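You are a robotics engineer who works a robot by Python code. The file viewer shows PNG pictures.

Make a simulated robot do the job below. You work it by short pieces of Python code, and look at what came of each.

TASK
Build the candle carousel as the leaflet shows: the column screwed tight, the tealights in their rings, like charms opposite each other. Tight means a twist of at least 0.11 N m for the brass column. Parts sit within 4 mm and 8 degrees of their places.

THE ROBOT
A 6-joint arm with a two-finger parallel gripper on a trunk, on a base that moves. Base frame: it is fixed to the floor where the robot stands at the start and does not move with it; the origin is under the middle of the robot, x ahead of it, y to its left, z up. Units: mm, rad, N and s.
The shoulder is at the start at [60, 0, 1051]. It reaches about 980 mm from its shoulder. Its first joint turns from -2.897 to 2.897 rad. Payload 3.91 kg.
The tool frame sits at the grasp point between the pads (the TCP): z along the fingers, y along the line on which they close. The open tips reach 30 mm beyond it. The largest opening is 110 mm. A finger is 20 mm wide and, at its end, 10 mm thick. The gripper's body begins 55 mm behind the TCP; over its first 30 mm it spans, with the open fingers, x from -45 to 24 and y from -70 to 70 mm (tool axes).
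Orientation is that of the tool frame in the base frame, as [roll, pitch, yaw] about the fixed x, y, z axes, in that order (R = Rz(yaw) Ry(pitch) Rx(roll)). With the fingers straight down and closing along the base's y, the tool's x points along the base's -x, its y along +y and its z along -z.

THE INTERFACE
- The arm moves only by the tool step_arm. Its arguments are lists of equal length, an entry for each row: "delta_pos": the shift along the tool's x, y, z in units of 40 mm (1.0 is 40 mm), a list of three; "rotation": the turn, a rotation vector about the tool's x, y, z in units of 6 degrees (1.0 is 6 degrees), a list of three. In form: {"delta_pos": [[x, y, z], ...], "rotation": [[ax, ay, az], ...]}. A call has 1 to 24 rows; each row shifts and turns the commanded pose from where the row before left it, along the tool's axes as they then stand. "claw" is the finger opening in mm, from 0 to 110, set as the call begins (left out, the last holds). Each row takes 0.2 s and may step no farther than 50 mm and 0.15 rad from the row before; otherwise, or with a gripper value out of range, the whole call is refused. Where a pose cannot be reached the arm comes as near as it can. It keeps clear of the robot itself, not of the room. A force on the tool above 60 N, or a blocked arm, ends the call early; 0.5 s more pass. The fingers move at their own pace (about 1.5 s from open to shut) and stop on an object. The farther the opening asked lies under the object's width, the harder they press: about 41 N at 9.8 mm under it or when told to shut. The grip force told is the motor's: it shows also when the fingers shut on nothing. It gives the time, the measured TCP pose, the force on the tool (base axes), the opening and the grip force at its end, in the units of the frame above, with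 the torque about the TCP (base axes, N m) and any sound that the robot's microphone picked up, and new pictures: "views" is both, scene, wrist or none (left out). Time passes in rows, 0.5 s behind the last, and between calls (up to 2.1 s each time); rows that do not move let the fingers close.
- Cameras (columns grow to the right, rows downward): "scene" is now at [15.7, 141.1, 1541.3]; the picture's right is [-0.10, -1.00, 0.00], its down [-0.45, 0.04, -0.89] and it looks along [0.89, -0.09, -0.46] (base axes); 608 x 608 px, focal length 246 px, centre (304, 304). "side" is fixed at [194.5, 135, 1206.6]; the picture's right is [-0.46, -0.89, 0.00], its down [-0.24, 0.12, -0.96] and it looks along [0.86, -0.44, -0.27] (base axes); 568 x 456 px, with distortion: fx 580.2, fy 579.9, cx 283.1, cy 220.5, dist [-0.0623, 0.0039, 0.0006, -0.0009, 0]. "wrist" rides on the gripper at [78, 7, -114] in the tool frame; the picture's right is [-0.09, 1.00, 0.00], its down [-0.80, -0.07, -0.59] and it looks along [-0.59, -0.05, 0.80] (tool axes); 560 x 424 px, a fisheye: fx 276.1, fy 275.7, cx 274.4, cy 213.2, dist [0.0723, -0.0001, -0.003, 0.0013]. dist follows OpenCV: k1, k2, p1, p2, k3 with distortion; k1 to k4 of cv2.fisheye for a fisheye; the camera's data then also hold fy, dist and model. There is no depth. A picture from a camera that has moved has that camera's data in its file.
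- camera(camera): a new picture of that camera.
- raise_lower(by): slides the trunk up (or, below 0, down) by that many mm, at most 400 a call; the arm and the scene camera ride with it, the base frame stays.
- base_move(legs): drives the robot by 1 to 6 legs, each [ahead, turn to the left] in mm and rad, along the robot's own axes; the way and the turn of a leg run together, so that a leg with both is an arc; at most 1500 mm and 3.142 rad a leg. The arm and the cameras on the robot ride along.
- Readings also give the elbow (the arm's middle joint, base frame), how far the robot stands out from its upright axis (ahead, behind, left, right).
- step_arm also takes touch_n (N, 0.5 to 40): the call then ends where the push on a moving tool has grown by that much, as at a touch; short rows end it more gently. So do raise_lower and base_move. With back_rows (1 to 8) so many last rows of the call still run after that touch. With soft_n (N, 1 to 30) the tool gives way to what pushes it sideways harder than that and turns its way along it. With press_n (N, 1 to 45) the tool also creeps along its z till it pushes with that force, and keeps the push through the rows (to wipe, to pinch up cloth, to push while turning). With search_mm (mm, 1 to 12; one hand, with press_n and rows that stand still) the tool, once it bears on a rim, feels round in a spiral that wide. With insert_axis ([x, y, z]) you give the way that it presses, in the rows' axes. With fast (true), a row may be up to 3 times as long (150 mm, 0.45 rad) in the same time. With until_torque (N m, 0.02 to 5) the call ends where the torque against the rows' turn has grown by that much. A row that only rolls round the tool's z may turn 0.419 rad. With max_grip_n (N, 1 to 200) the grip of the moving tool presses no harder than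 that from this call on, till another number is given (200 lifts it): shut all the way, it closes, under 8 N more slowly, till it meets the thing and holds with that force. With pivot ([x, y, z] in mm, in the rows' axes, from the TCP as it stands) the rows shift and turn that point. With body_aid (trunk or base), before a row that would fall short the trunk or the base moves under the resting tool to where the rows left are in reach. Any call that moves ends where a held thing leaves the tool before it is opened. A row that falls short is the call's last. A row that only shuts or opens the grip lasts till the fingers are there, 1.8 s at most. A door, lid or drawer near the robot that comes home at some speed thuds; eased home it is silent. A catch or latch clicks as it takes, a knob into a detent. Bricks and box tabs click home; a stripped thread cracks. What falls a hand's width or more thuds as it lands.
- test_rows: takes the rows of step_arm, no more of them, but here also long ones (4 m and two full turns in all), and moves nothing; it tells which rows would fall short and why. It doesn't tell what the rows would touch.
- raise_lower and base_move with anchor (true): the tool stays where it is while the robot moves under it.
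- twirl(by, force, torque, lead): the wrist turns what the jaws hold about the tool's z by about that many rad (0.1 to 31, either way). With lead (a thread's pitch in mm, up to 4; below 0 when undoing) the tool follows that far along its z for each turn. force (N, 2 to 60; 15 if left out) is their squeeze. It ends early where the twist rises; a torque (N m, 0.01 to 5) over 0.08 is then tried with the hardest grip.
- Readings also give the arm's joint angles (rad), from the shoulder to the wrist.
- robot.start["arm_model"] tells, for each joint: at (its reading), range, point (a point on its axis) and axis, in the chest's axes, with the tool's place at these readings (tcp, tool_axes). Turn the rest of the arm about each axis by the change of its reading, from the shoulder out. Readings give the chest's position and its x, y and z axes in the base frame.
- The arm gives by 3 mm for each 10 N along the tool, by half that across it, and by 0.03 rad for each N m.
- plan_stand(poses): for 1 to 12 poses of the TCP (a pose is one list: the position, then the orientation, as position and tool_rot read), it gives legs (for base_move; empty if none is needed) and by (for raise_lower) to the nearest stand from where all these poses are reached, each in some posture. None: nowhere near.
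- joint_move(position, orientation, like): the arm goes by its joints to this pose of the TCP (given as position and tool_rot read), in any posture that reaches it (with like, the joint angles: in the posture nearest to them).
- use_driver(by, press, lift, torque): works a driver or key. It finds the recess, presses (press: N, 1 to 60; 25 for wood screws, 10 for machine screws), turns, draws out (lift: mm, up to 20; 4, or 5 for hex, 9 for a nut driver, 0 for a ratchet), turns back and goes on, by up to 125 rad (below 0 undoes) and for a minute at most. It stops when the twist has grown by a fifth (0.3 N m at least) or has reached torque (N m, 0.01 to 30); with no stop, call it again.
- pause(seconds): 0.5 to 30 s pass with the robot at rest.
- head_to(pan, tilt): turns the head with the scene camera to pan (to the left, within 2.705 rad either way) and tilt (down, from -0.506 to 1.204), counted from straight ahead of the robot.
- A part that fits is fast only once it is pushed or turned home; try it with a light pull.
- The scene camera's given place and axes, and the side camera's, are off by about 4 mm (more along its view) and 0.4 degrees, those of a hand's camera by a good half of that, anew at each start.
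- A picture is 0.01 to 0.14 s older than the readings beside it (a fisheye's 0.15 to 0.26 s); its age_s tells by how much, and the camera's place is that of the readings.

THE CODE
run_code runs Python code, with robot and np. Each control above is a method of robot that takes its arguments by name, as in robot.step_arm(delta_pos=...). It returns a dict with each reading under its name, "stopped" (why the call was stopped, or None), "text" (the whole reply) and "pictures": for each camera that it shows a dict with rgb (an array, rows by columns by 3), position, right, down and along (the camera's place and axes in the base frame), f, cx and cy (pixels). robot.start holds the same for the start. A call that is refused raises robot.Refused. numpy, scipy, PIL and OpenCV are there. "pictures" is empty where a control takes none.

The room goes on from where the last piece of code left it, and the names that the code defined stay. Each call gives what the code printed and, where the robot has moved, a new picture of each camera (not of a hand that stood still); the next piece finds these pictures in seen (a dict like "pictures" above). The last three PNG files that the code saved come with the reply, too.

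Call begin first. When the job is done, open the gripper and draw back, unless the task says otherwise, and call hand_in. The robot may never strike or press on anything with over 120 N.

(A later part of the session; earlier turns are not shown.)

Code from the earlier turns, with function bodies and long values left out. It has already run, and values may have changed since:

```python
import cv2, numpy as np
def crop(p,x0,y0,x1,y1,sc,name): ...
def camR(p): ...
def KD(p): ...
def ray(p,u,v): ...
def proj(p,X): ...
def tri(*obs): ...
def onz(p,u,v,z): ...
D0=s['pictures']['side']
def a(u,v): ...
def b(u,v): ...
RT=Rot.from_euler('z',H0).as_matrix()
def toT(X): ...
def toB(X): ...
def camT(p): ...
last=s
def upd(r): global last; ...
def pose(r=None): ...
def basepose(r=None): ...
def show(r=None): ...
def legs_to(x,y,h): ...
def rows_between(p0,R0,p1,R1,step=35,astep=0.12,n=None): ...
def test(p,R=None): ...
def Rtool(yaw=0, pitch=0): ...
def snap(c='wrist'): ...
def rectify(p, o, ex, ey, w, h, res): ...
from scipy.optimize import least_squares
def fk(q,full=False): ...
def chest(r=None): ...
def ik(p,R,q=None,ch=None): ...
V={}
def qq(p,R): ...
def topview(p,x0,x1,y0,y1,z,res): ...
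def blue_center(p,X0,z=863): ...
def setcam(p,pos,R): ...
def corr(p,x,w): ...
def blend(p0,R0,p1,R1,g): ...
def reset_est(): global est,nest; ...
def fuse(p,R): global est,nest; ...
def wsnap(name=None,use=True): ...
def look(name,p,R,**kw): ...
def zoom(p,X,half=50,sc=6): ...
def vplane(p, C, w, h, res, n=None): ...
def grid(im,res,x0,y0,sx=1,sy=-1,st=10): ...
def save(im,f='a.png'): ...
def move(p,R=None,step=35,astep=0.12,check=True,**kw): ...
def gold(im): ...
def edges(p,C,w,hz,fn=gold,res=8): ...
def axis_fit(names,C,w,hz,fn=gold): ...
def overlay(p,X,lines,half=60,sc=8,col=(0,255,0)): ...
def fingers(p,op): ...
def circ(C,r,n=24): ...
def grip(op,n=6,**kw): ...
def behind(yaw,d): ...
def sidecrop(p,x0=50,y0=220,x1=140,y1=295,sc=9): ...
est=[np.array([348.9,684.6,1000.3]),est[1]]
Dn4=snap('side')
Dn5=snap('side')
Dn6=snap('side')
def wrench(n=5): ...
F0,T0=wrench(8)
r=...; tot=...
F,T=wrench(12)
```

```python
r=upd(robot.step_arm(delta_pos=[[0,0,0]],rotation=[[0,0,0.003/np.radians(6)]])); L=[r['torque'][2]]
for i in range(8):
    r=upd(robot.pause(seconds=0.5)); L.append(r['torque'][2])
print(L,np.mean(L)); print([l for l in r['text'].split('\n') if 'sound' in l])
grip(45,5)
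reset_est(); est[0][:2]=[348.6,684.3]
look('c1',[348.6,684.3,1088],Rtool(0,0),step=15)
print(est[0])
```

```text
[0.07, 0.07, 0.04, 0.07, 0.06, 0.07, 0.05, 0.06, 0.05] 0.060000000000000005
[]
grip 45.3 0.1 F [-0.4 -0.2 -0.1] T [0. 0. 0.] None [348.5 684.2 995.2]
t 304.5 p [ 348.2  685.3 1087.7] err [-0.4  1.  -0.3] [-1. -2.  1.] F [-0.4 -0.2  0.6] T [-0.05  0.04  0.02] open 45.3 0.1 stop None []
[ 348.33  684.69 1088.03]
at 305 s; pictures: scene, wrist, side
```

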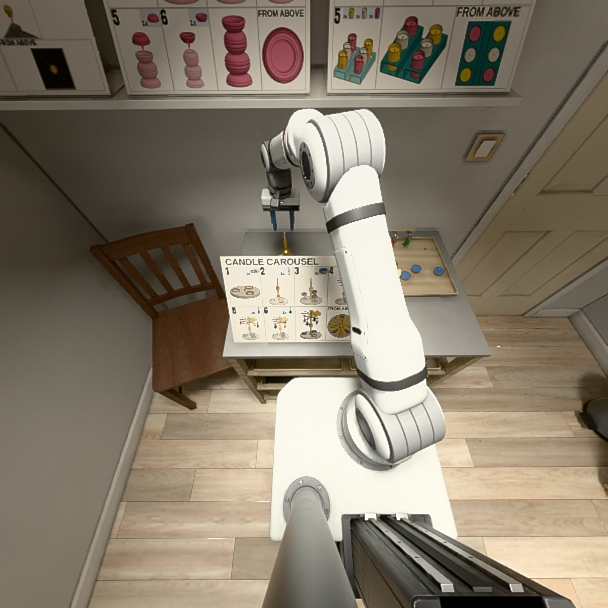

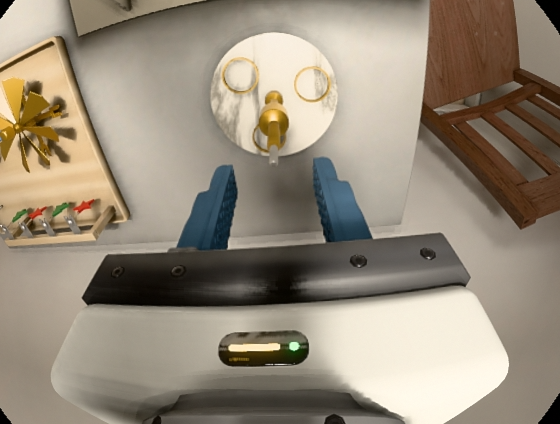

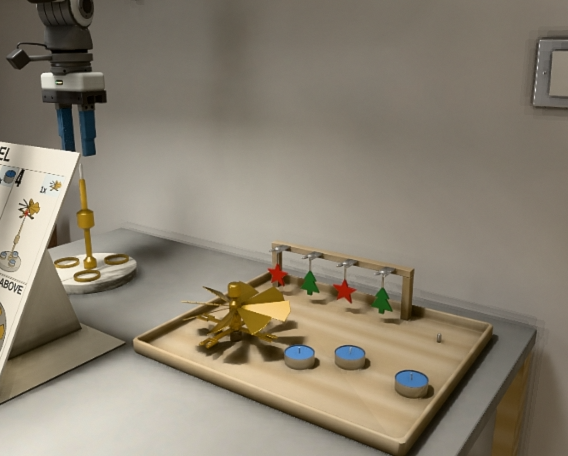

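```python
move([348.4,684.3,997],Rtool(0,0),step=12,touch_n=6)
grip(18,3); grip(0,5,max_grip_n=200)
F,T=wrench(4); print(F,np.round(T,3).tolist())
tot=0
for i in range(25):
    r=upd(robot.step_arm(delta_pos=[[0,0,0]],rotation=[[0,0,0.003/np.radians(6)]])); tot+=0.003
    L=[r['torque'][2]]
    for k in range(3):
        r=upd(robot.pause(seconds=0.5)); L.append(r['torque'][2])
    print(round(tot,3),L,round(np.mean(L),3),r['tool_rot'][2],r['joint angles'][6])
    if np.mean(L)>0.155: break
```

```text
t 308.8 p [348.6 685.  997. ] err [0.2 0.7 0. ] [-1. -2.  1.] F [ 0.6 -0.2  0.6] T [-0.02  0.01  0.  ] open 45.3 0.0 stop None []
grip 18.5 0.0 F [0.  0.7 0.2] T [-0.01  0.    0.01] None [348.8 685.  996.6]
grip 9.3 41.1 F [-1.  -1.5  1.6] T [-0.03  0.01 -0.01] None [347.7 684.9 997.8]
[-1.1  -1.85  0.6 ] [-0.035, 0.003, -0.002]
0.003 [0.0, -0.02, 0.02, 0.01] 0.002 2.04 0.36
0.006 [0.15, 0.1, 0.1, 0.1] 0.112 2.034 0.367
0.009 [0.1, 0.08, 0.1, 0.07] 0.088 2.034 0.367
0.012 [0.14, 0.13, 0.09, 0.11] 0.118 2.026 0.372
0.015 [0.1, 0.08, 0.07, 0.09] 0.085 2.026 0.372
0.018 [0.08, 0.1, 0.1, 0.08] 0.09 2.026 0.372
0.021 [0.15, 0.1, 0.15, 0.12] 0.13 2.018 0.377
0.024 [0.12, 0.11, 0.12, 0.08] 0.108 2.018 0.379
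0.027 [0.17, 0.13, 0.14, 0.09] 0.132 2.014 0.384
0.03 [0.12, 0.08, 0.1, 0.09] 0.098 2.014 0.384
0.033 [0.13, 0.15, 0.11, 0.11] 0.125 2.007 0.389
0.036 [0.15, 0.15, 0.12, 0.1] 0.13 2.006 0.389
0.039 [0.19, 0.15, 0.14, 0.13] 0.152 2.004 0.394
0.042 [0.12, 0.14, 0.11, 0.14] 0.128 1.999 0.4
0.045 [0.12, 0.13, 0.07, 0.07] 0.098 1.997 0.4
0.048 [0.13, 0.13, 0.13, 0.09] 0.12 1.992 0.405
0.051 [0.13, 0.1, 0.12, 0.11] 0.115 1.992 0.407
0.054 [0.15, 0.13, 0.11, 0.14] 0.132 1.988 0.412
0.057 [0.09, 0.11, 0.08, 0.11] 0.098 1.988 0.412
0.06 [0.16, 0.14, 0.12, 0.13] 0.138 1.981 0.417
0.063 [0.14, 0.12, 0.07, 0.08] 0.103 1.981 0.417
0.066 [0.15, 0.14, 0.16, 0.16] 0.153 1.976 0.422
0.069 [0.14, 0.13, 0.11, 0.13] 0.128 1.976 0.422
0.072 [0.14, 0.15, 0.16, 0.14] 0.148 1.972 0.428
0.075 [0.1, 0.12, 0.12, 0.1] 0.11 1.967 0.433
at 360 s; pictures: scene, wrist, side
```

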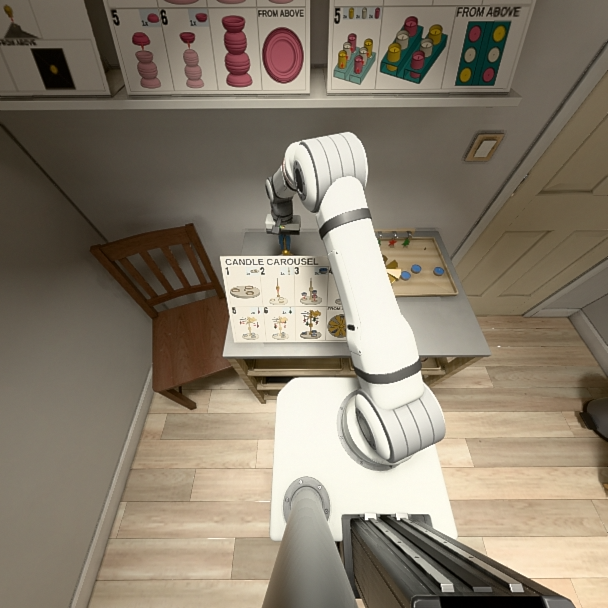

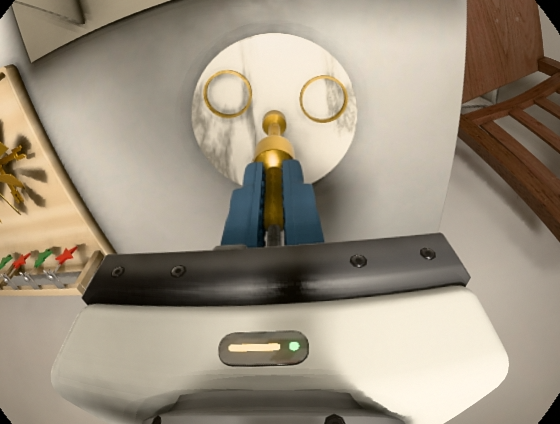

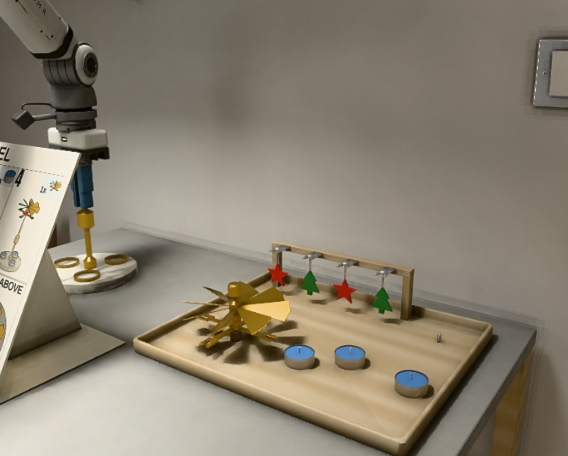

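```python
for i in range(8):
    r=upd(robot.step_arm(delta_pos=[[0,0,0]],rotation=[[0,0,0.01/np.radians(6)]])); tot+=0.01
    L=[r['torque'][2]]
    for k in range(3):
        r=upd(robot.pause(seconds=0.5)); L.append(r['torque'][2])
    print(round(tot,3),L,round(np.mean(L),3),r['joint angles'][6],[l for l in r['text'].split('\n') if 'sound' in l])
    if np.mean(L)>0.168: break
Dn7=snap('side'); save(np.hstack([sidecrop(D0),sidecrop(Dn7)]))
```

```text
0.085 [0.21, 0.16, 0.12, 0.14] 0.158 0.442 []
0.095 [0.14, 0.11, 0.15, 0.08] 0.12 0.45 []
0.105 [0.16, 0.01, 0.03, 0.02] 0.055 0.464 []
0.115 [0.15, 0.19, 0.13, 0.11] 0.145 0.468 []
0.125 [0.13, 0.15, 0.19, 0.14] 0.153 0.482 []
0.135 [0.17, 0.09, 0.16, 0.17] 0.148 0.49 []
0.145 [0.18, 0.05, 0.04, 0.02] 0.072 0.504 []
0.155 [0.16, 0.15, 0.16, 0.13] 0.15 0.508 []
at 374 s; pictures: scene, wrist, side, a.png
```

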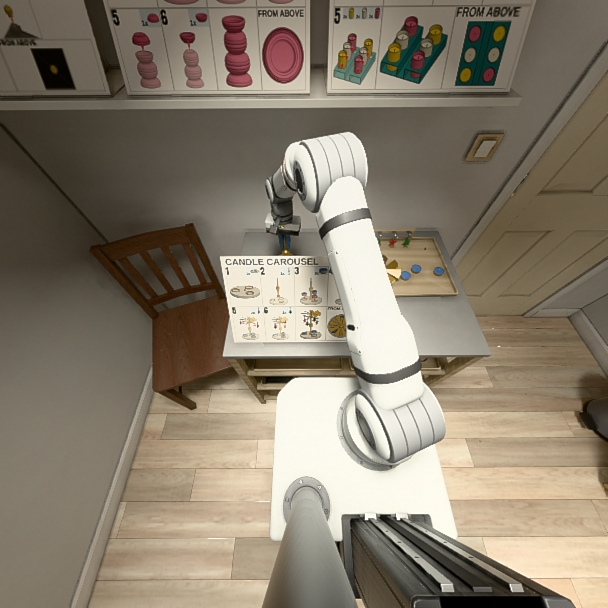

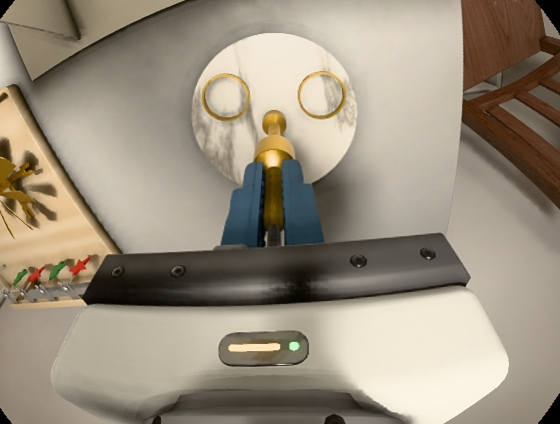

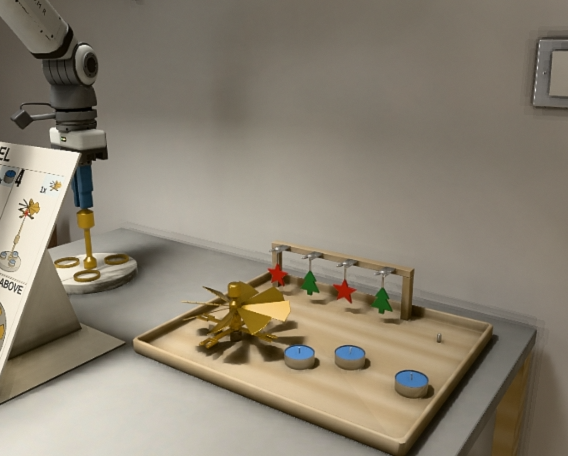

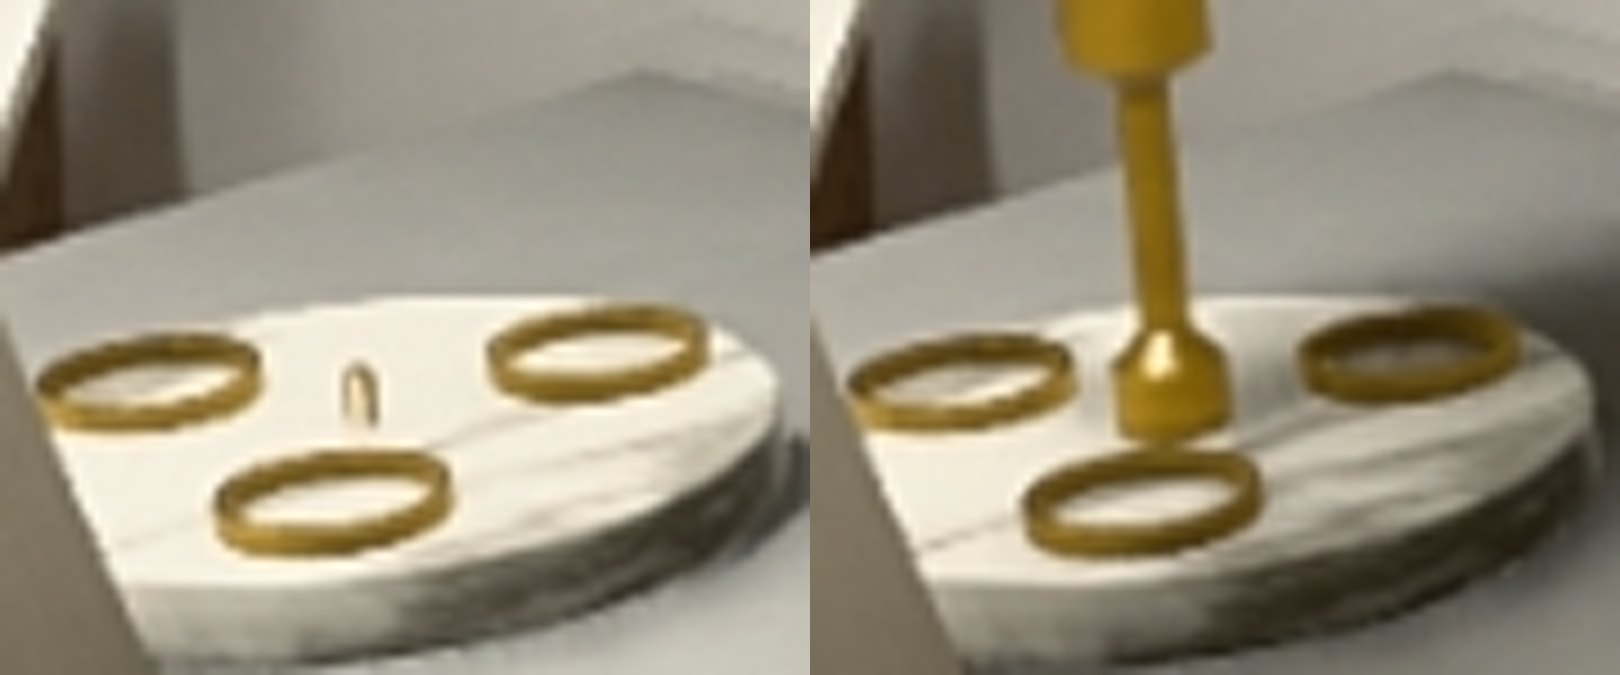

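```python
KNOWN={'stopped','text','t','position','tool_rot','force','mean force','torque','opening','finger_force','joint angles','elbow','trunk travel left (down, up)','robot x, y, heading','stands out','chest position','chest axes','head pan, tilt','pictures',"joints allow a turn about the tool's z of"}
def upd(r):
    global last; last=r
    ex={k:v for k,v in r.items() if k not in KNOWN}
    if ex: print('EXTRA',ex)
    return r
grip(45,5)
reset_est(); 
move([348.5,684.3,1088],Rtool(0,0),step=15)
move([340,520,1080],Rtool(20,0))
move([330,330,1020],Rtool(-20,10))
Dn8=snap('side'); S8=snap('scene')
def boxpts(x0,x1,y0,y1,z0,z1,st=8):
    g=[np.linspace(a,b,max(2,int(abs(b-a)/st)+2)) for a,b in((x0,x1),(y0,y1),(z0,z1))]
    P=np.stack(np.meshgrid(*g),-1).reshape(-1,3); k=np.zeros(len(P),bool)
    for i,(a,b) in enumerate(((x0,x1),(y0,y1),(z0,z1))): k|=(P[:,i]==a)|(P[:,i]==b)
    return P[k]
def parts(p,R,q,ch=None,op=50):
    c,Rc=ch or chest(); pts=fk(q,True)[2]@Rc.T+c; T=lambda a:p+R@np.array(a,float)
    caps=dict(flange=(T([0,0,-125]),T([0,0,-205]),46),j6=(T([0,0,-205]),T([0,0,-205]),62),cam=(T([86,7,-124]),T([86,7,-124]),27),brk=(T([30,7,-135]),T([86,7,-135]),16),fore=(T([0,0,-205]),pts[3],55),upper=(pts[3],pts[1],75))
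    boxes=dict(body=(-45,26,-72,72,-115,-55),f1=(-10,10,op/2,op/2+10,0,30),f2=(-10,10,-op/2-10,-op/2,0,30),g1=(-11,11,op/2,op/2+17,-55,0),g2=(-11,11,-op/2-17,-op/2,-55,0))
    return caps,boxes
def drawparts(cam,sc=2):
    im=cv2.resize(cam['rgb'],None,fx=sc,fy=sc,interpolation=cv2.INTER_CUBIC); p,R=est; caps,boxes=parts(p,R,last['joint angles'],op=last['opening'])
    for n,(a,b_,r) in caps.items():
        for X in np.linspace(a,b_,5):
            d=(X-cam['position'])@cam['along']
            if d>100: uv=proj(cam,X)[0]*sc; cv2.circle(im,(int(uv[0]),int(uv[1])),int(r*cam['f']/d*sc),(0,255,0),1)
    for n,b_ in boxes.items():
        for uv in proj(cam,boxpts(*b_,st=500)@R.T+p)*sc: cv2.circle(im,(int(uv[0]),int(uv[1])),2,(255,0,0),-1)
    return im
save(drawparts(Dn8)); save(drawparts(S8),'b.png')
```

```text
grip 45.3 0.1 F [-0.4  0.2  0.8] T [0.04 0.   0.  ] None [349.4 684.7 998.2]
t 378.0 p [ 346.9  684.2 1086.9] err [-1.6 -0.1 -1.1] [-1.  5.  1.] F [-0.6  0.3  0. ] T [ 0.02 -0.05  0.  ] open 45.3 0.0 stop None []
t 379.7 p [ 340.7  520.1 1079.9] err [ 0.7  0.1 -0.1] [3. 1. 3.] F [-1.   0.2 -0.1] T [-0.    0.01  0.03] open 45.3 0.0 stop None []
t 381.5 p [ 329.5  330.5 1020.8] err [-0.5  0.5  0.8] [-0.  1. -2.] F [ 0.2 -0.3 -0.5] T [-0.03  0.01  0.01] open 45.3 0.0 stop None []
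at 381 s; pictures: scene, wrist, side, a.png, b.png
```

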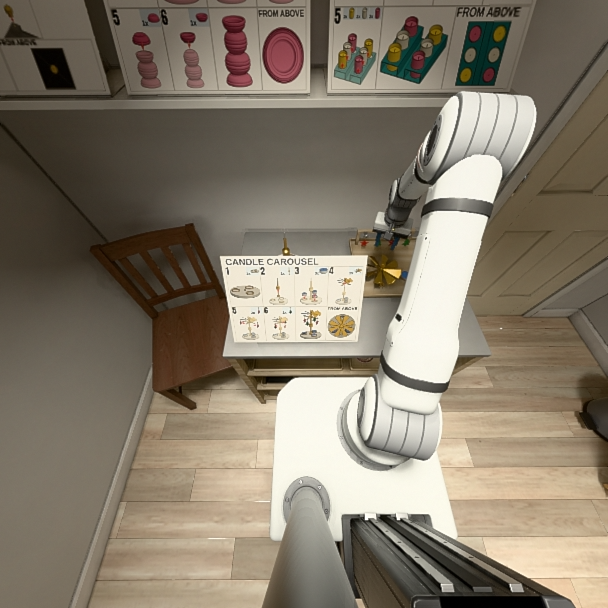

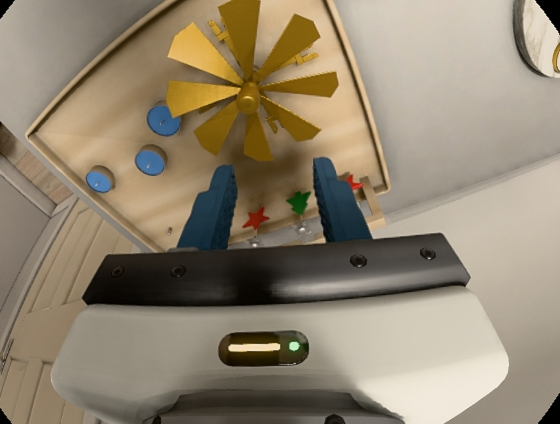

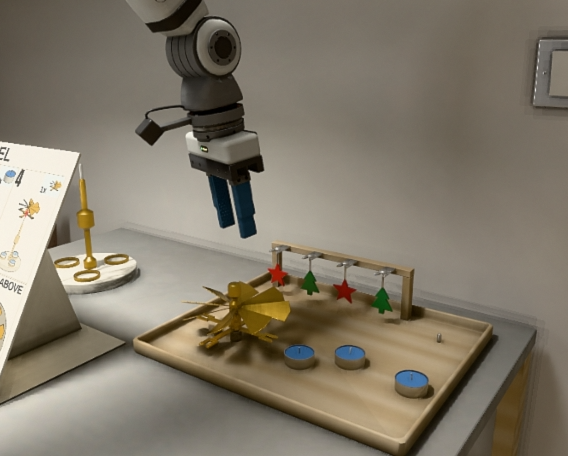

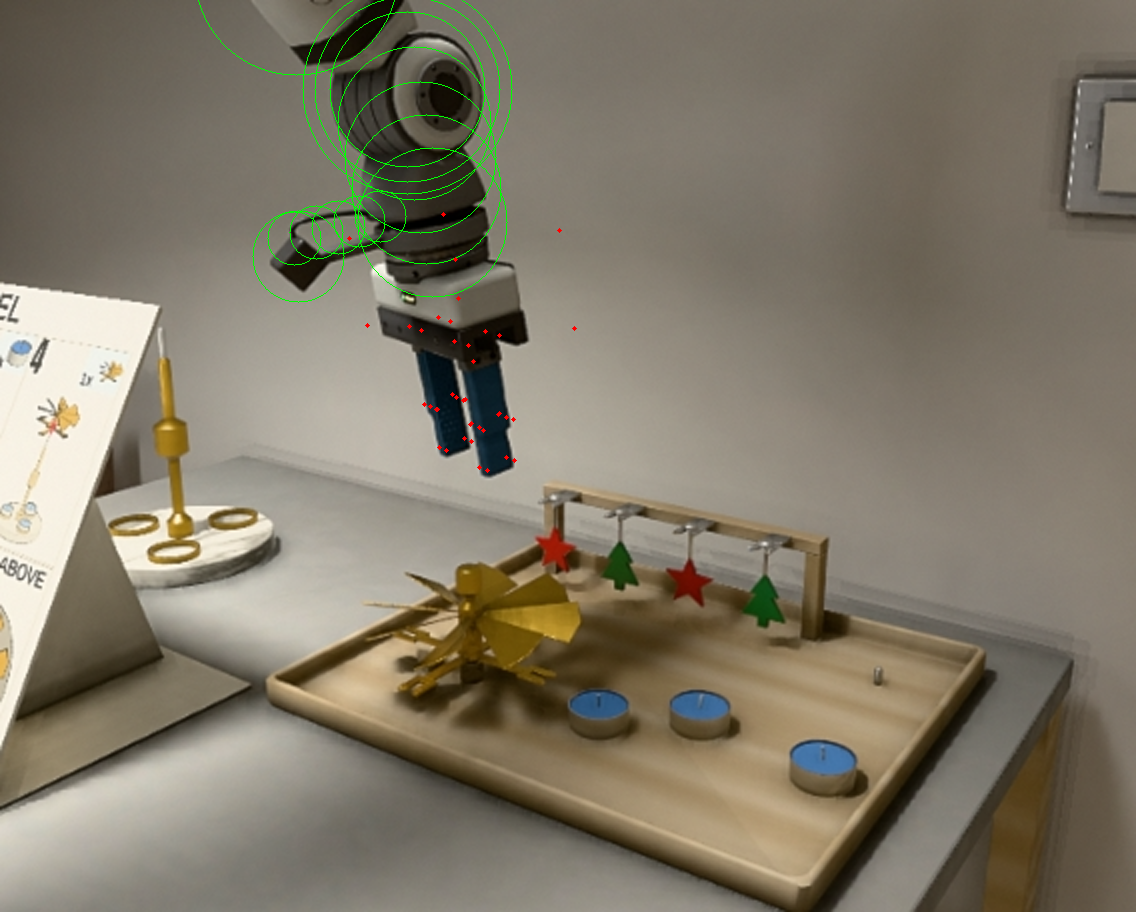

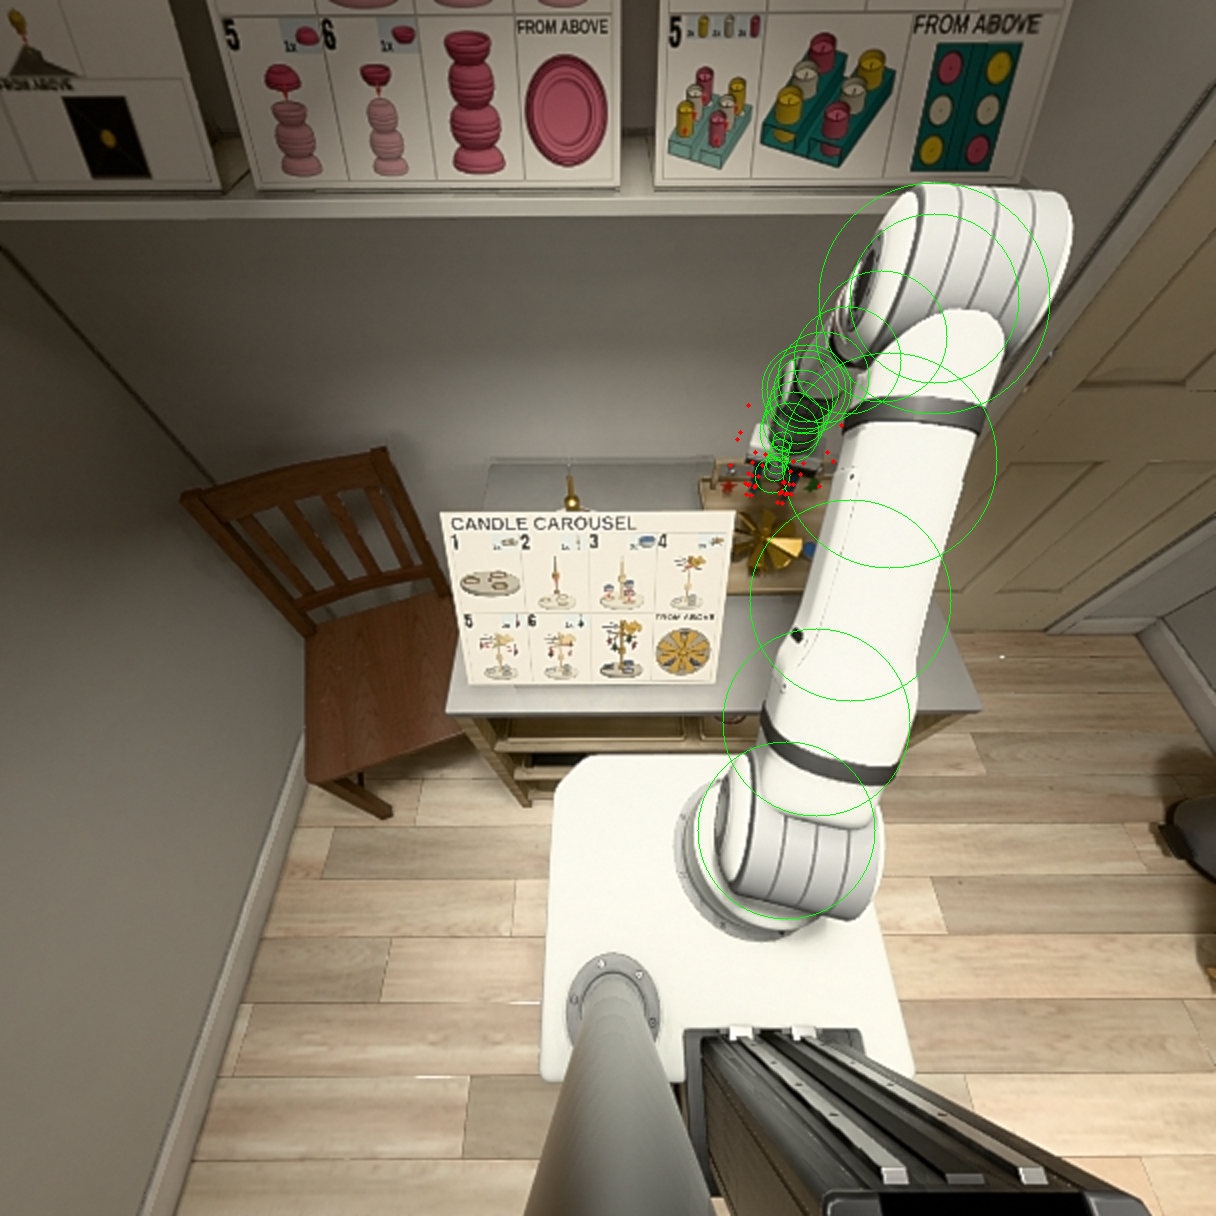

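```python
def cyl(cx,cy,r,z0,z1,st=5):
    n=max(8,int(2*np.pi*r/st)); return np.concatenate([circ([cx,cy,z],r,n) for z in np.linspace(z0,z1,max(2,int((z1-z0)/st)))])
def quad(a,b_,y0,y1,st=10):
    a=np.array(a,float);b_=np.array(b_,float);n=int(np.linalg.norm(b_-a)/st)+2
    return np.array([[x,y,z] for x,z in np.linspace(a,b_,n) for y in np.linspace(y0,y1,int((y1-y0)/st)+2)])
CX,CY=348.5,684.4
OBS=dict(leaf=np.concatenate([quad((32,847),(182,1113),427,853),quad((150,1040),(195,842),440,840),quad((195,845),(235,845),427,853)]),
 col=np.concatenate([cyl(CX,CY,11,855,875),cyl(CX,CY,5,875,1013),cyl(CX,CY,14,929,958),cyl(CX,CY,3,1013,1039)]),
 shelf=np.concatenate([quad((378,1380),(590,1380),100,1100,20),quad((378,1380),(378,1410),100,1100,20),quad((470,1350),(590,1320),620,680,20),quad((470,1350),(590,1320),150,220,20)]),
 wall=quad((580,840),(580,1400),-100,1100,20),
 rack=boxpts(465,495,178,400,843,930,8),
 rotor=np.concatenate([cyl(310,315,r,880,905,8) for r in(20,40,60,74)]+[cyl(310,315,9,900,920)]))
def segd(P,a,b_):
    d=b_-a; L=d@d; t=np.clip((P-a)@d/L,0,1) if L>1e-9 else np.zeros(len(P)); return np.linalg.norm(P-a-t[:,None]*d,axis=1)
def clear(p,R,q=None,ch=None,op=50,skip=(),ret=False):
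    p=np.array(p,float); q,e=ik(p,R,q,ch); caps,boxes=parts(p,R,q,ch,op); out={}
    for on,P in OBS.items():
        if on in skip: continue
        best=(1e9,'')
        for n,(a,b_,r) in caps.items(): best=min(best,(segd(P,a,b_).min()-r,n))
        Q=(P-p)@R
        for n,b_ in boxes.items():
            lo=np.array(b_[0::2]);hi=np.array(b_[1::2]); best=min(best,(np.linalg.norm(np.maximum(0,np.maximum(lo-Q,Q-hi)),axis=1).min(),n))
        out[on]=(round(float(best[0])),best[1])
    low=min([(min(a[2],b_[2])-r-843,n) for n,(a,b_,r) in caps.items() if n!='upper']+[((boxpts(*boxes['body'],st=500)@R.T+p)[:,2].min()-843,'body')]); out['table']=(round(float(low[0])),low[1])
    if ret: return out,q,e
    return {k:v for k,v in out.items() if v[0]<45},np.round(q,2).tolist(),round(float(e),1)
RINGS=[np.array([400.,675]),np.array([316.,646]),np.array([335.,733])]
def tcp_for(C,ztip,R,off=0):
    # TCP such that the tip's middle is at C,ztip
    return np.array([C[0],C[1],ztip])-R[:,2]*30
for i,C in enumerate(RINGS):
    out=np.degrees(np.arctan2(CY-C[1],CX-C[0])); print('ring',i,'radial yaw',round(out))
    for pit in (12,20):
        for dy in(-30,-15,0,15,30):
            R=Rtool(out+dy,pit); print(' ',pit,round(out+dy),clear(tcp_for(C,864,R),R))
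```

```text
ring 0 radial yaw 170
  12 140 ({'col': (5, 'body')}, [-0.26, 1.21, 0.0, 0.98, 0.2, 1.07, -2.28], 0.0)
  12 155 ({'col': (10, 'body')}, [-0.27, 1.25, 0.0, 0.91, 0.15, 1.15, -2.5], 0.0)
  12 170 ({'col': (12, 'body'), 'wall': (40, 'cam')}, [-0.2, 1.13, 0.0, 1.2, 0.44, 0.87, 3.0], 82.4)
  12 185 ({'col': (10, 'body'), 'wall': (37, 'cam')}, [-0.24, 1.22, 0.0, 0.98, 0.21, 1.09, 3.0], 54.7)
  12 200 ({'col': (5, 'body'), 'wall': (41, 'cam')}, [-0.3, 1.28, 0.0, 0.83, 0.04, 1.23, 3.0], 19.8)
  20 140 ({'col': (18, 'body')}, [-0.22, 1.29, 0.0, 0.84, 0.29, 1.24, -2.34], 0.0)
  20 155 ({'leaf': (31, 'fore'), 'col': (23, 'body'), 'wall': (36, 'cam')}, [-0.24, 1.36, 0.0, 0.7, 0.22, 1.37, -2.53], 0.0)
  20 170 ({'col': (25, 'body'), 'wall': (23, 'cam')}, [-0.18, 1.21, 0.0, 1.05, 0.41, 1.08, 3.0], 89.9)
  20 185 ({'leaf': (38, 'fore'), 'col': (23, 'body'), 'wall': (20, 'cam')}, [-0.24, 1.33, 0.0, 0.75, 0.18, 1.34, 3.0], 60.5)
  20 200 ({'leaf': (-6, 'fore'), 'col': (18, 'body'), 'wall': (26, 'cam')}, [-0.3, 1.47, 0.0, 0.45, 0.01, 1.56, 3.0], 22.3)
ring 1 radial yaw 50
  12 20 ({'leaf': (8, 'fore'), 'col': (3, 'body')}, [-0.31, 0.89, 0.0, 1.75, 0.02, 0.3, -0.05], 0.0)
  12 35 ({'leaf': (12, 'fore'), 'col': (9, 'body')}, [-0.29, 0.89, 0.0, 1.74, 0.21, 0.32, -0.51], 0.0)
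  12 50 ({'leaf': (18, 'fore'), 'col': (10, 'body')}, [-0.27, 0.9, 0.0, 1.72, 0.33, 0.37, -0.9], 0.0)
  12 65 ({'leaf': (25, 'fore'), 'col': (8, 'body')}, [-0.25, 0.91, 0.0, 1.69, 0.39, 0.44, -1.22], 0.0)
  12 80 ({'leaf': (33, 'fore'), 'col': (4, 'body')}, [-0.24, 0.93, 0.0, 1.65, 0.4, 0.51, -1.49], 0.0)
  20 20 ({'leaf': (-17, 'fore'), 'col': (16, 'body')}, [-0.31, 0.86, 0.0, 1.86, 0.16, 0.07, -0.19], 0.0)
  20 35 ({'leaf': (-10, 'fore'), 'col': (22, 'body')}, [-0.27, 0.87, 0.0, 1.84, 0.86, 0.15, -1.17], 0.0)
  20 50 ({'leaf': (1, 'fore'), 'col': (23, 'body')}, [-0.23, 0.88, 0.0, 1.81, 0.9, 0.26, -1.48], 0.0)
  20 65 ({'leaf': (13, 'fore'), 'col': (21, 'body')}, [-0.21, 0.9, 0.0, 1.76, 0.82, 0.38, -1.68], 0.0)
  20 80 ({'leaf': (26, 'fore'), 'col': (17, 'body')}, [-0.19, 0.93, 0.0, 1.69, 0.72, 0.51, -1.83], 0.0)
ring 2 radial yaw -74
  12 -104 ({'leaf': (36, 'fore'), 'col': (4, 'body')}, [-0.49, 1.12, 0.0, 1.18, -0.18, 0.98, 2.43], 0.0)
  12 -89 ({'leaf': (33, 'fore'), 'col': (9, 'body')}, [-0.5, 1.1, 0.0, 1.24, -0.23, 0.92, 2.22], 0.0)
  12 -74 ({'leaf': (28, 'fore'), 'col': (10, 'body')}, [-0.51, 1.07, 0.0, 1.3, -0.27, 0.84, 2.0], 0.0)
  12 -59 ({'leaf': (24, 'fore'), 'col': (9, 'body')}, [-0.51, 1.05, 0.0, 1.36, -0.31, 0.75, 1.78], 0.0)
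  12 -44 ({'leaf': (20, 'fore'), 'col': (4, 'body')}, [-0.51, 1.02, 0.0, 1.42, -0.33, 0.67, 1.54], 0.0)
  20 -104 ({'leaf': (26, 'fore'), 'col': (17, 'body')}, [-0.52, 1.2, 0.0, 1.05, -0.27, 1.16, 2.49], 0.0)
  20 -89 ({'leaf': (22, 'fore'), 'col': (22, 'body')}, [-0.54, 1.15, 0.0, 1.15, -0.35, 1.05, 2.31], 0.0)
  20 -74 ({'leaf': (16, 'fore'), 'col': (23, 'body')}, [-0.55, 1.11, 0.0, 1.25, -0.42, 0.93, 2.14], 0.0)
  20 -59 ({'leaf': (9, 'fore'), 'col': (22, 'body')}, [-0.56, 1.06, 0.0, 1.35, -0.5, 0.8, 1.96], 0.0)
  20 -44 ({'leaf': (1, 'fore'), 'col': (17, 'body')}, [-0.55, 1.02, 0.0, 1.45, -0.57, 0.67, 1.78], 0.0)
at 381 s; pictures: none, as the robot has not moved
```

```python
_parts=parts
def parts(p,R,q,ch=None,op=50):
    caps,boxes=_parts(p,R,q,ch,op); c,Rc=ch or chest(); pts=fk(q,True)[2]@Rc.T+c
    w=caps['j6'][0]; d=pts[4]-pts[5]; d/=np.linalg.norm(d)
    caps['fore']=(w,w+d*130,47); caps['fore2']=(w+d*130,w+d*370,60); caps['j6']=(w,w,56)
    return caps,boxes
PL=[(RINGS[0],150),(RINGS[1],72),(RINGS[2],-88)]
for C,y in PL:
    R=Rtool(y,15); print(clear(tcp_for(C,866,R),R))
TLS=[np.array([308.9,212.6]),np.array([344.2,161.2]),np.array([330.8,73.3])]
for C,y in zip(TLS,(90,60,30)):
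    R=Rtool(y,15); print(clear(tcp_for(C,852.5,R),R))
def pathcheck(p1,R1,n=8,**kw):
    p0,R0=est; q=None; worst={}
    for t in np.linspace(0,1,n+1)[1:]:
        p,R=blend(p0,R0,np.array(p1,float),R1,t); o,q,e=clear(p,R,q,op=last['opening'],ret=True,**kw)
        for k,v in o.items(): worst[k]=min(worst.get(k,(1e9,)),v)
    return {k:v for k,v in worst.items() if v[0]<40}
def smove(p,R=None,margin=12,skip=(),**kw):
    R=est[1] if R is None else R; w=pathcheck(p,R,skip=skip)
    if any(v[0]<margin for v in w.values()): raise RuntimeError('clearance %s'%w)
    if w: print('  clr',w)
    return move(p,R,**kw)
R=Rtool(90,15)
smove(tcp_for(TLS[0],960,R),R,claw=52)
smove(tcp_for(TLS[0],900,R),R,step=20,hold=3,margin=5); p=wsnap('t1')
print(blue_center(p,TLS[0],858.2),blue_center(p,TLS[1],858.2),blue_center(p,TLS[2],858.2))
save(overlay(p,[*TLS[0],870],fingers(p,52)+[circ([*TLS[0],859],19)],90,6))
```

```text
({'col': (14, 'body')}, [-0.25, 1.27, 0.0, 0.87, 0.2, 1.2, -2.45], 0.0)
({'leaf': (43, 'fore'), 'col': (11, 'body')}, [-0.23, 0.91, 0.0, 1.69, 0.53, 0.46, -1.5], 0.0)
({'leaf': (38, 'fore2'), 'col': (14, 'body')}, [-0.52, 1.11, 0.0, 1.22, -0.28, 0.96, 2.23], 0.0)
({'rotor': (27, 'f2')}, [0.51, 1.07, 0.0, 1.36, 0.3, 0.86, -2.29], 0.0)
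({}, [0.56, 1.12, 0.0, 1.24, 0.36, 0.83, -1.86], 0.0)
({}, [0.67, 1.14, 0.0, 1.19, 0.36, 0.74, -1.46], 0.0)
t 385.4 p [307.6 205.1 988.2] err [-1.3  0.3 -0.8] [-1.  2.  2.] F [-0.4  0.2 -0.3] T [-0.01  0.    0.01] open 52.3 0.1 stop None []
  clr {'rotor': (22, 'f2')}
t 386.6 p [309.5 203.8 927.7] err [ 0.6 -1.  -1.3] [-1.  2.  0.] F [0.  0.3 0.3] T [0. 0. 0.] open 52.3 0.1 stop None []
(array([308.99, 214.1 , 858.2 ]), np.float64(17.64990068157512), np.float64(0.15979362004459033)) (array([344.08, 162.62, 858.2 ]), np.float64(17.717776427149698), np.float64(0.2329300882255648)) (array([330.93,  73.43, 858.2 ]), np.float64(33.41365691867069), np.float64(3.767738765790337))
at 387 s; pictures: scene, wrist, side, a.png
```

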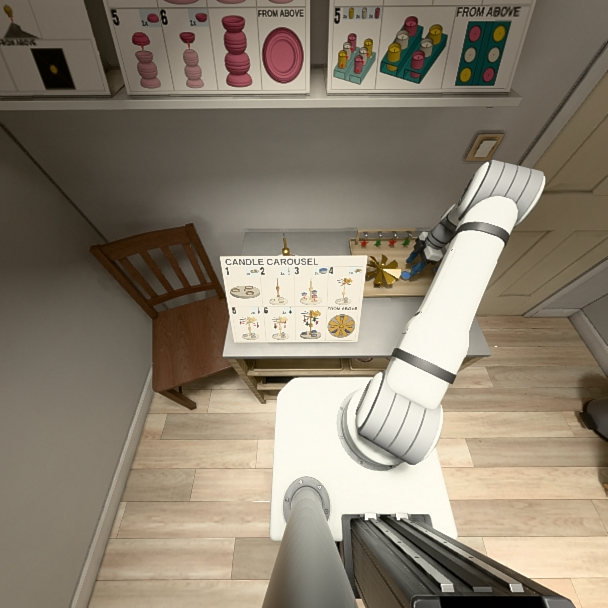

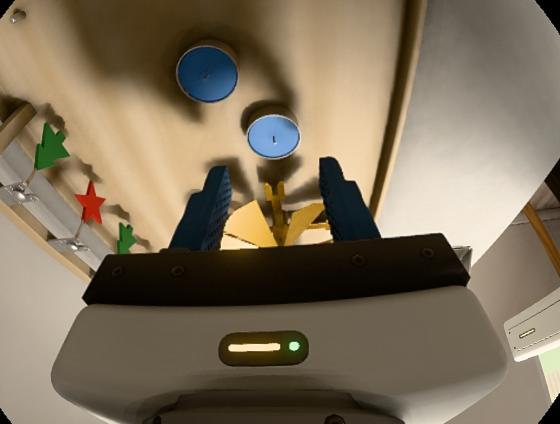

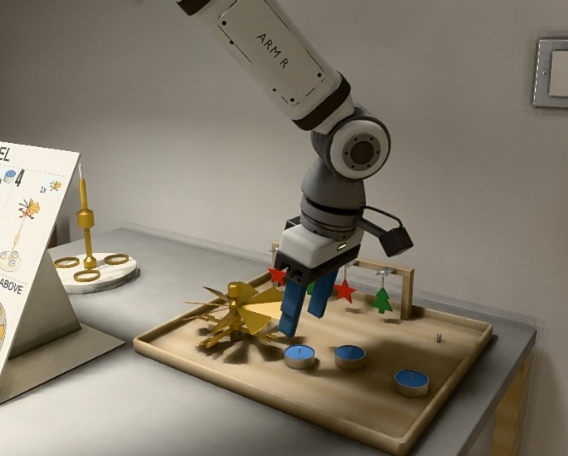

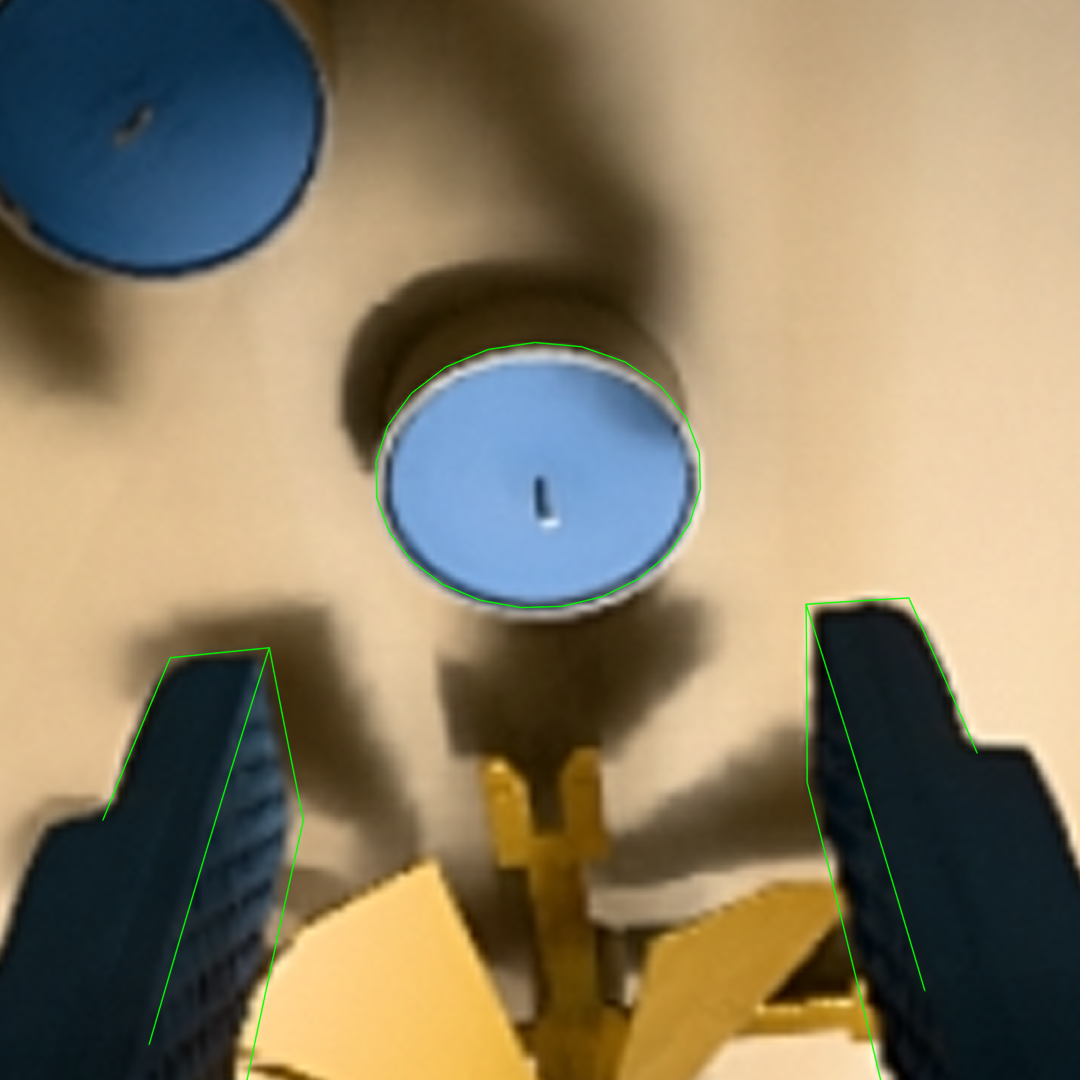

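```python
def pick_tl(C,R):
    move(tcp_for(C,852.5,R),R,step=8,touch_n=5)
    grip(44,2); grip(0,7,max_grip_n=12)
    move(tcp_for(C,880,R),R,step=8)
    p=wsnap('held'); tp,Rt=p['tp']; tip=tp+Rt[:,2]*30
    return p,tip
def fit_circle_edge(p,C,z,r0,fn,w=70,res=6,rr=(-3,3),mask=None,sign=-1):
    # radial edge search in the plane z; returns centre and radius
    im=topview(p,C[0]-w/2,C[0]+w/2,C[1]-w/2,C[1]+w/2,z,res).astype(np.float32); g=cv2.GaussianBlur(fn(im).astype(np.float32),(0,0),1.5)
    pts=[]; rs=np.arange(r0+rr[0],r0+rr[1],0.1)
    for a in np.radians(np.arange(0,360,5)):
        if mask is not None and not mask(np.degrees(a)): continue
        X=rs*np.cos(a);Y=rs*np.sin(a); v=cv2.remap(g,((w/2-Y)*res).astype(np.float32)[None],((w/2-X)*res).astype(np.float32)[None],cv2.INTER_LINEAR)[0]
        k=np.argmax(sign*np.gradient(v)); pts.append([C[0]+X[k],C[1]+Y[k]])
    pts=np.array(pts); o=least_squares(lambda x:np.hypot(*(pts-x[:2]).T)-x[2],[C[0],C[1],r0],loss='cauchy',f_scale=0.3)
    return o.x,np.median(np.abs(o.fun))
R=Rtool(90,15); p,tip=pick_tl(np.array([309.0,213.8]),R)
o=blue_center(p,tip[:2],tip[2]+5.7); print(tip,o)
save(overlay(p,tip,fingers(p,38)+[circ(tip+[0,0,6.5],19),circ(tip+[0,0,-9.5],19)],60,8))
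```

```text
t 389.1 p [308.2 204.7 880.9] err [-0.8 -1.3 -0.6] [-1.  2.  0.] F [ 0.1 -0.2 -0.6] T [ 0.03  0.01 -0.02] open 52.3 0.1 stop None []
grip 44.2 0.1 F [ 0.2 -0.3  0.3] T [0.04 0.   0.  ] None [308.6 204.6 881.3]
grip 35.9 10.6 F [-0.4 -0.7 -0.5] T [-0.04 -0.    0.03] None [308.9 205.4 881.3]
t 393.6 p [307.8 206.3 908.8] err [-1.2  0.3 -0.2] [-1.  3.  1.] F [-1.1 -0.1 -0.2] T [-0.01 -0.    0.02] open 35.9 11.1 stop None []
[308.59 213.81 879.98] (array([310.82, 216.22, 885.68]), np.float64(19.233846168998774), np.float64(3.7985139789064393))
at 394 s; pictures: scene, wrist, side, a.png
```

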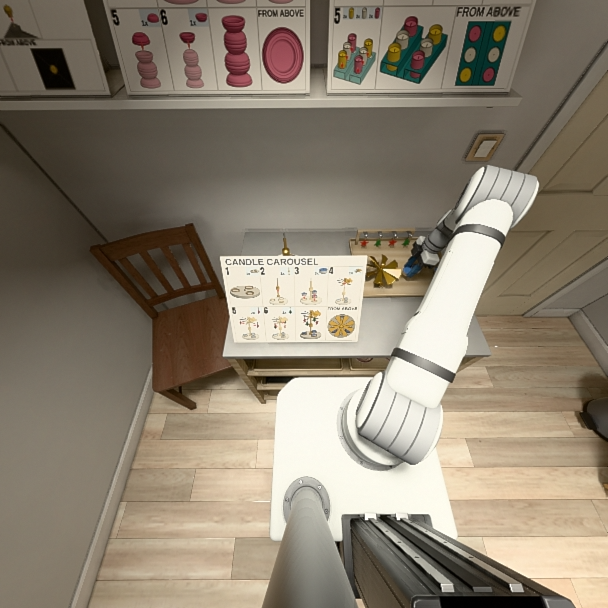

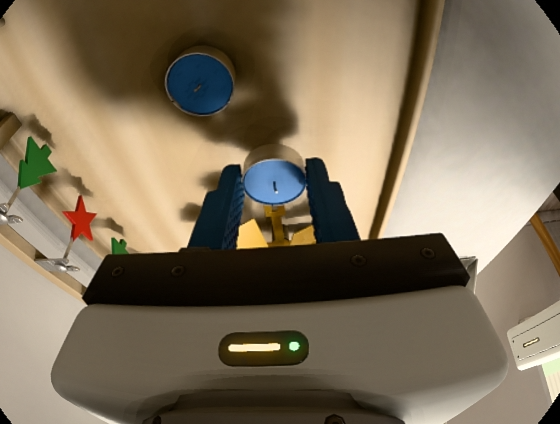

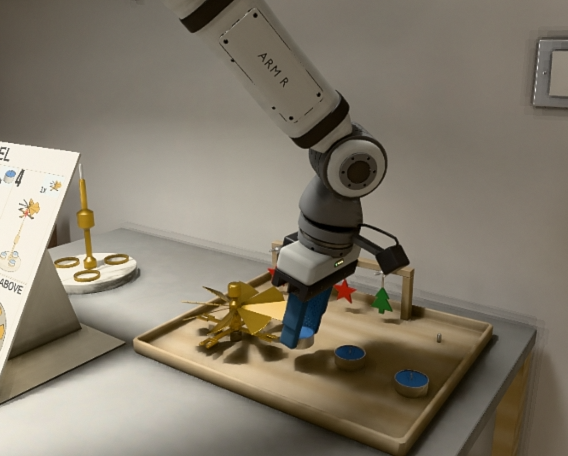

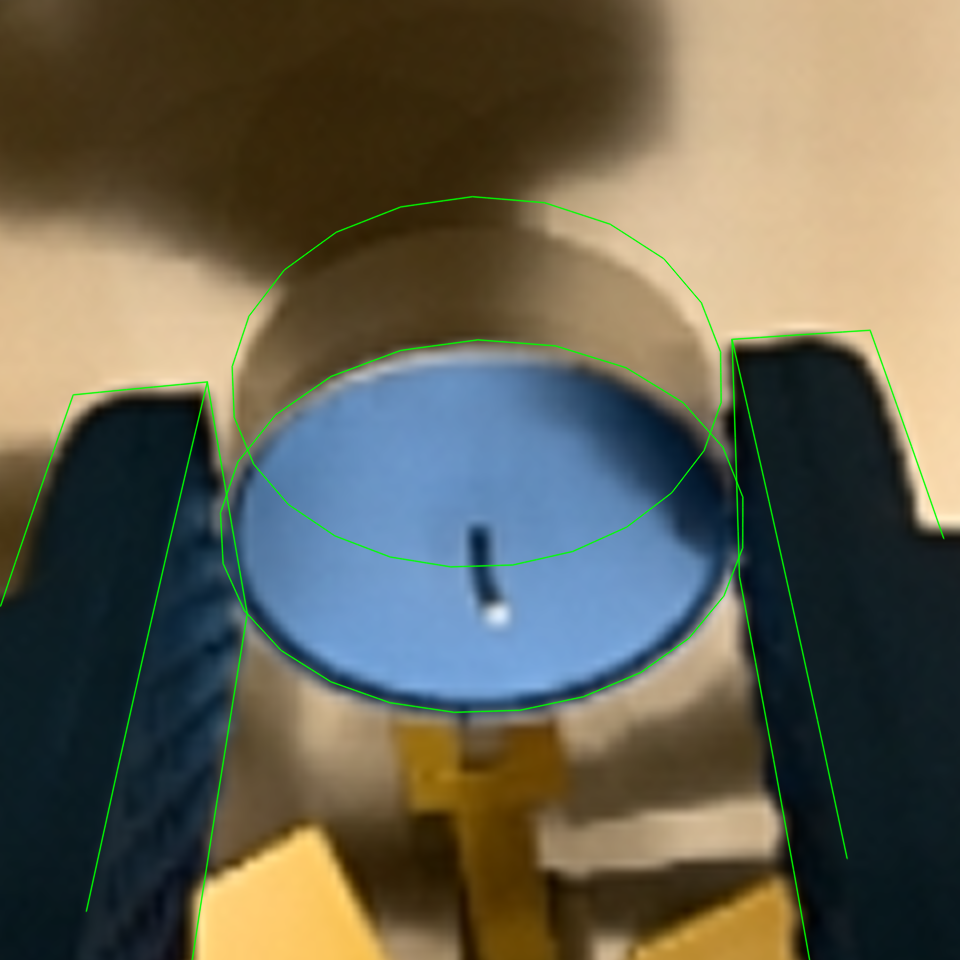

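```python
def ring_fit(p,C,z=861.5):
    # fit ring band (gold) seen in the plane of its top; ridge search
    w=70;res=6; im=topview(p,C[0]-w/2,C[0]+w/2,C[1]-w/2,C[1]+w/2,z-3,res); g=cv2.GaussianBlur(gold(im).astype(np.float32),(0,0),2)
    rs=np.arange(16,28,0.1); pts=[]
    for a in np.radians(np.arange(0,360,4)):
        X=rs*np.cos(a);Y=rs*np.sin(a); v=cv2.remap(g,((w/2-Y)*res).astype(np.float32)[None],((w/2-X)*res).astype(np.float32)[None],cv2.INTER_LINEAR)[0]
        pk=v.max(); bg=max(v[:8].mean(),v[-8:].mean())
        if pk-bg>0.1 and min(v[:8].mean(),v[-8:].mean())>-0.02:
            wt=np.maximum(v-(pk+bg)/2,0); r=(rs*wt).sum()/wt.sum(); pts.append([C[0]+r*np.cos(a),C[1]+r*np.sin(a)])
    pts=np.array(pts); o=least_squares(lambda x:np.hypot(*(pts-x[:2]).T)-x[2],[C[0],C[1],21.5],loss='cauchy',f_scale=0.3)
    return o.x,len(pts),round(float(np.median(np.abs(o.fun))),2)
for n in ('w','x','y','c1'):
    for C in RINGS:
        try: print(n,ring_fit(V[n],C))
        except Exception as e: print(n,'-')
R=Rtool(90,15); smove(tcp_for(TLS[0],985,R),R,step=25)
R=Rtool(120,15); smove(tcp_for([380,480],985,R),R,step=30)
R=Rtool(150,15); smove(tcp_for([415,600],940,R),R,step=25)
smove(tcp_for(RINGS[0]+[2,-1],915,R),R,step=20,hold=3,margin=8); p=wsnap('r0')
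print(ring_fit(p,RINGS[0]))
save(overlay(p,[*RINGS[0],880],[circ([*RINGS[0],862],22.5),circ([*RINGS[0],856],20.5)],70,8))
```

```text
w (array([398.23, 673.74,  20.49]), 90, 0.09)
w (array([315.76, 646.91,  20.73]), 80, 0.14)
w (array([333.68, 732.09,  21.11]), 23, 0.06)
x (array([398.45, 673.58,  20.7 ]), 54, 0.11)
x (array([315.73, 647.  ,  20.71]), 88, 0.06)
x (array([334.08, 732.05,  20.72]), 90, 0.08)
y (array([397.33, 674.6 ,  20.72]), 90, 0.05)
y (array([314.9 , 648.12,  20.46]), 53, 0.08)
y (array([333.33, 732.7 ,  20.71]), 45, 0.07)
c1 (array([398.23, 673.37,  20.67]), 33, 0.15)
c1 (array([315.73, 646.76,  20.66]), 90, 0.09)
c1 (array([334.05, 731.67,  20.69]), 90, 0.06)
  clr {'rotor': (20, 'f2')}
t 395.4 p [ 308.5  206.4 1013.6] err [-0.4  1.5 -0.4] [0. 3. 1.] F [-0.  -0.7 -0.1] T [ 0.    0.02 -0.04] open 35.9 10.5 stop None []
t 398.0 p [ 384.   472.5 1015.4] err [ 0.1 -0.8  1.4] [ 0. -6. -3.] F [-0.  -0.7  0.1] T [-0.03 -0.01 -0.01] open 35.9 10.8 stop None []
  clr {'wall': (35, 'cam')}
t 399.8 p [421.4 596.4 970.9] err [-0.4  0.3  1.9] [-0. -8. -0.] F [-0.4 -0.  -0.2] T [-0.02 -0.04  0.04] open 35.9 11.1 stop None []
  clr {'col': (25, 'body'), 'wall': (38, 'cam')}
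t 401.2 p [408.3 670.6 944.1] err [-0.4  0.5  0.1] [-2.  2. -2.] F [ 0.  -0.1  0. ] T [-0.    0.04  0.  ] open 35.9 11.1 stop None []
(array([396.33, 674.69,  20.64]), 56, 0.15)
at 401 s; pictures: scene, wrist, side, a.png
```

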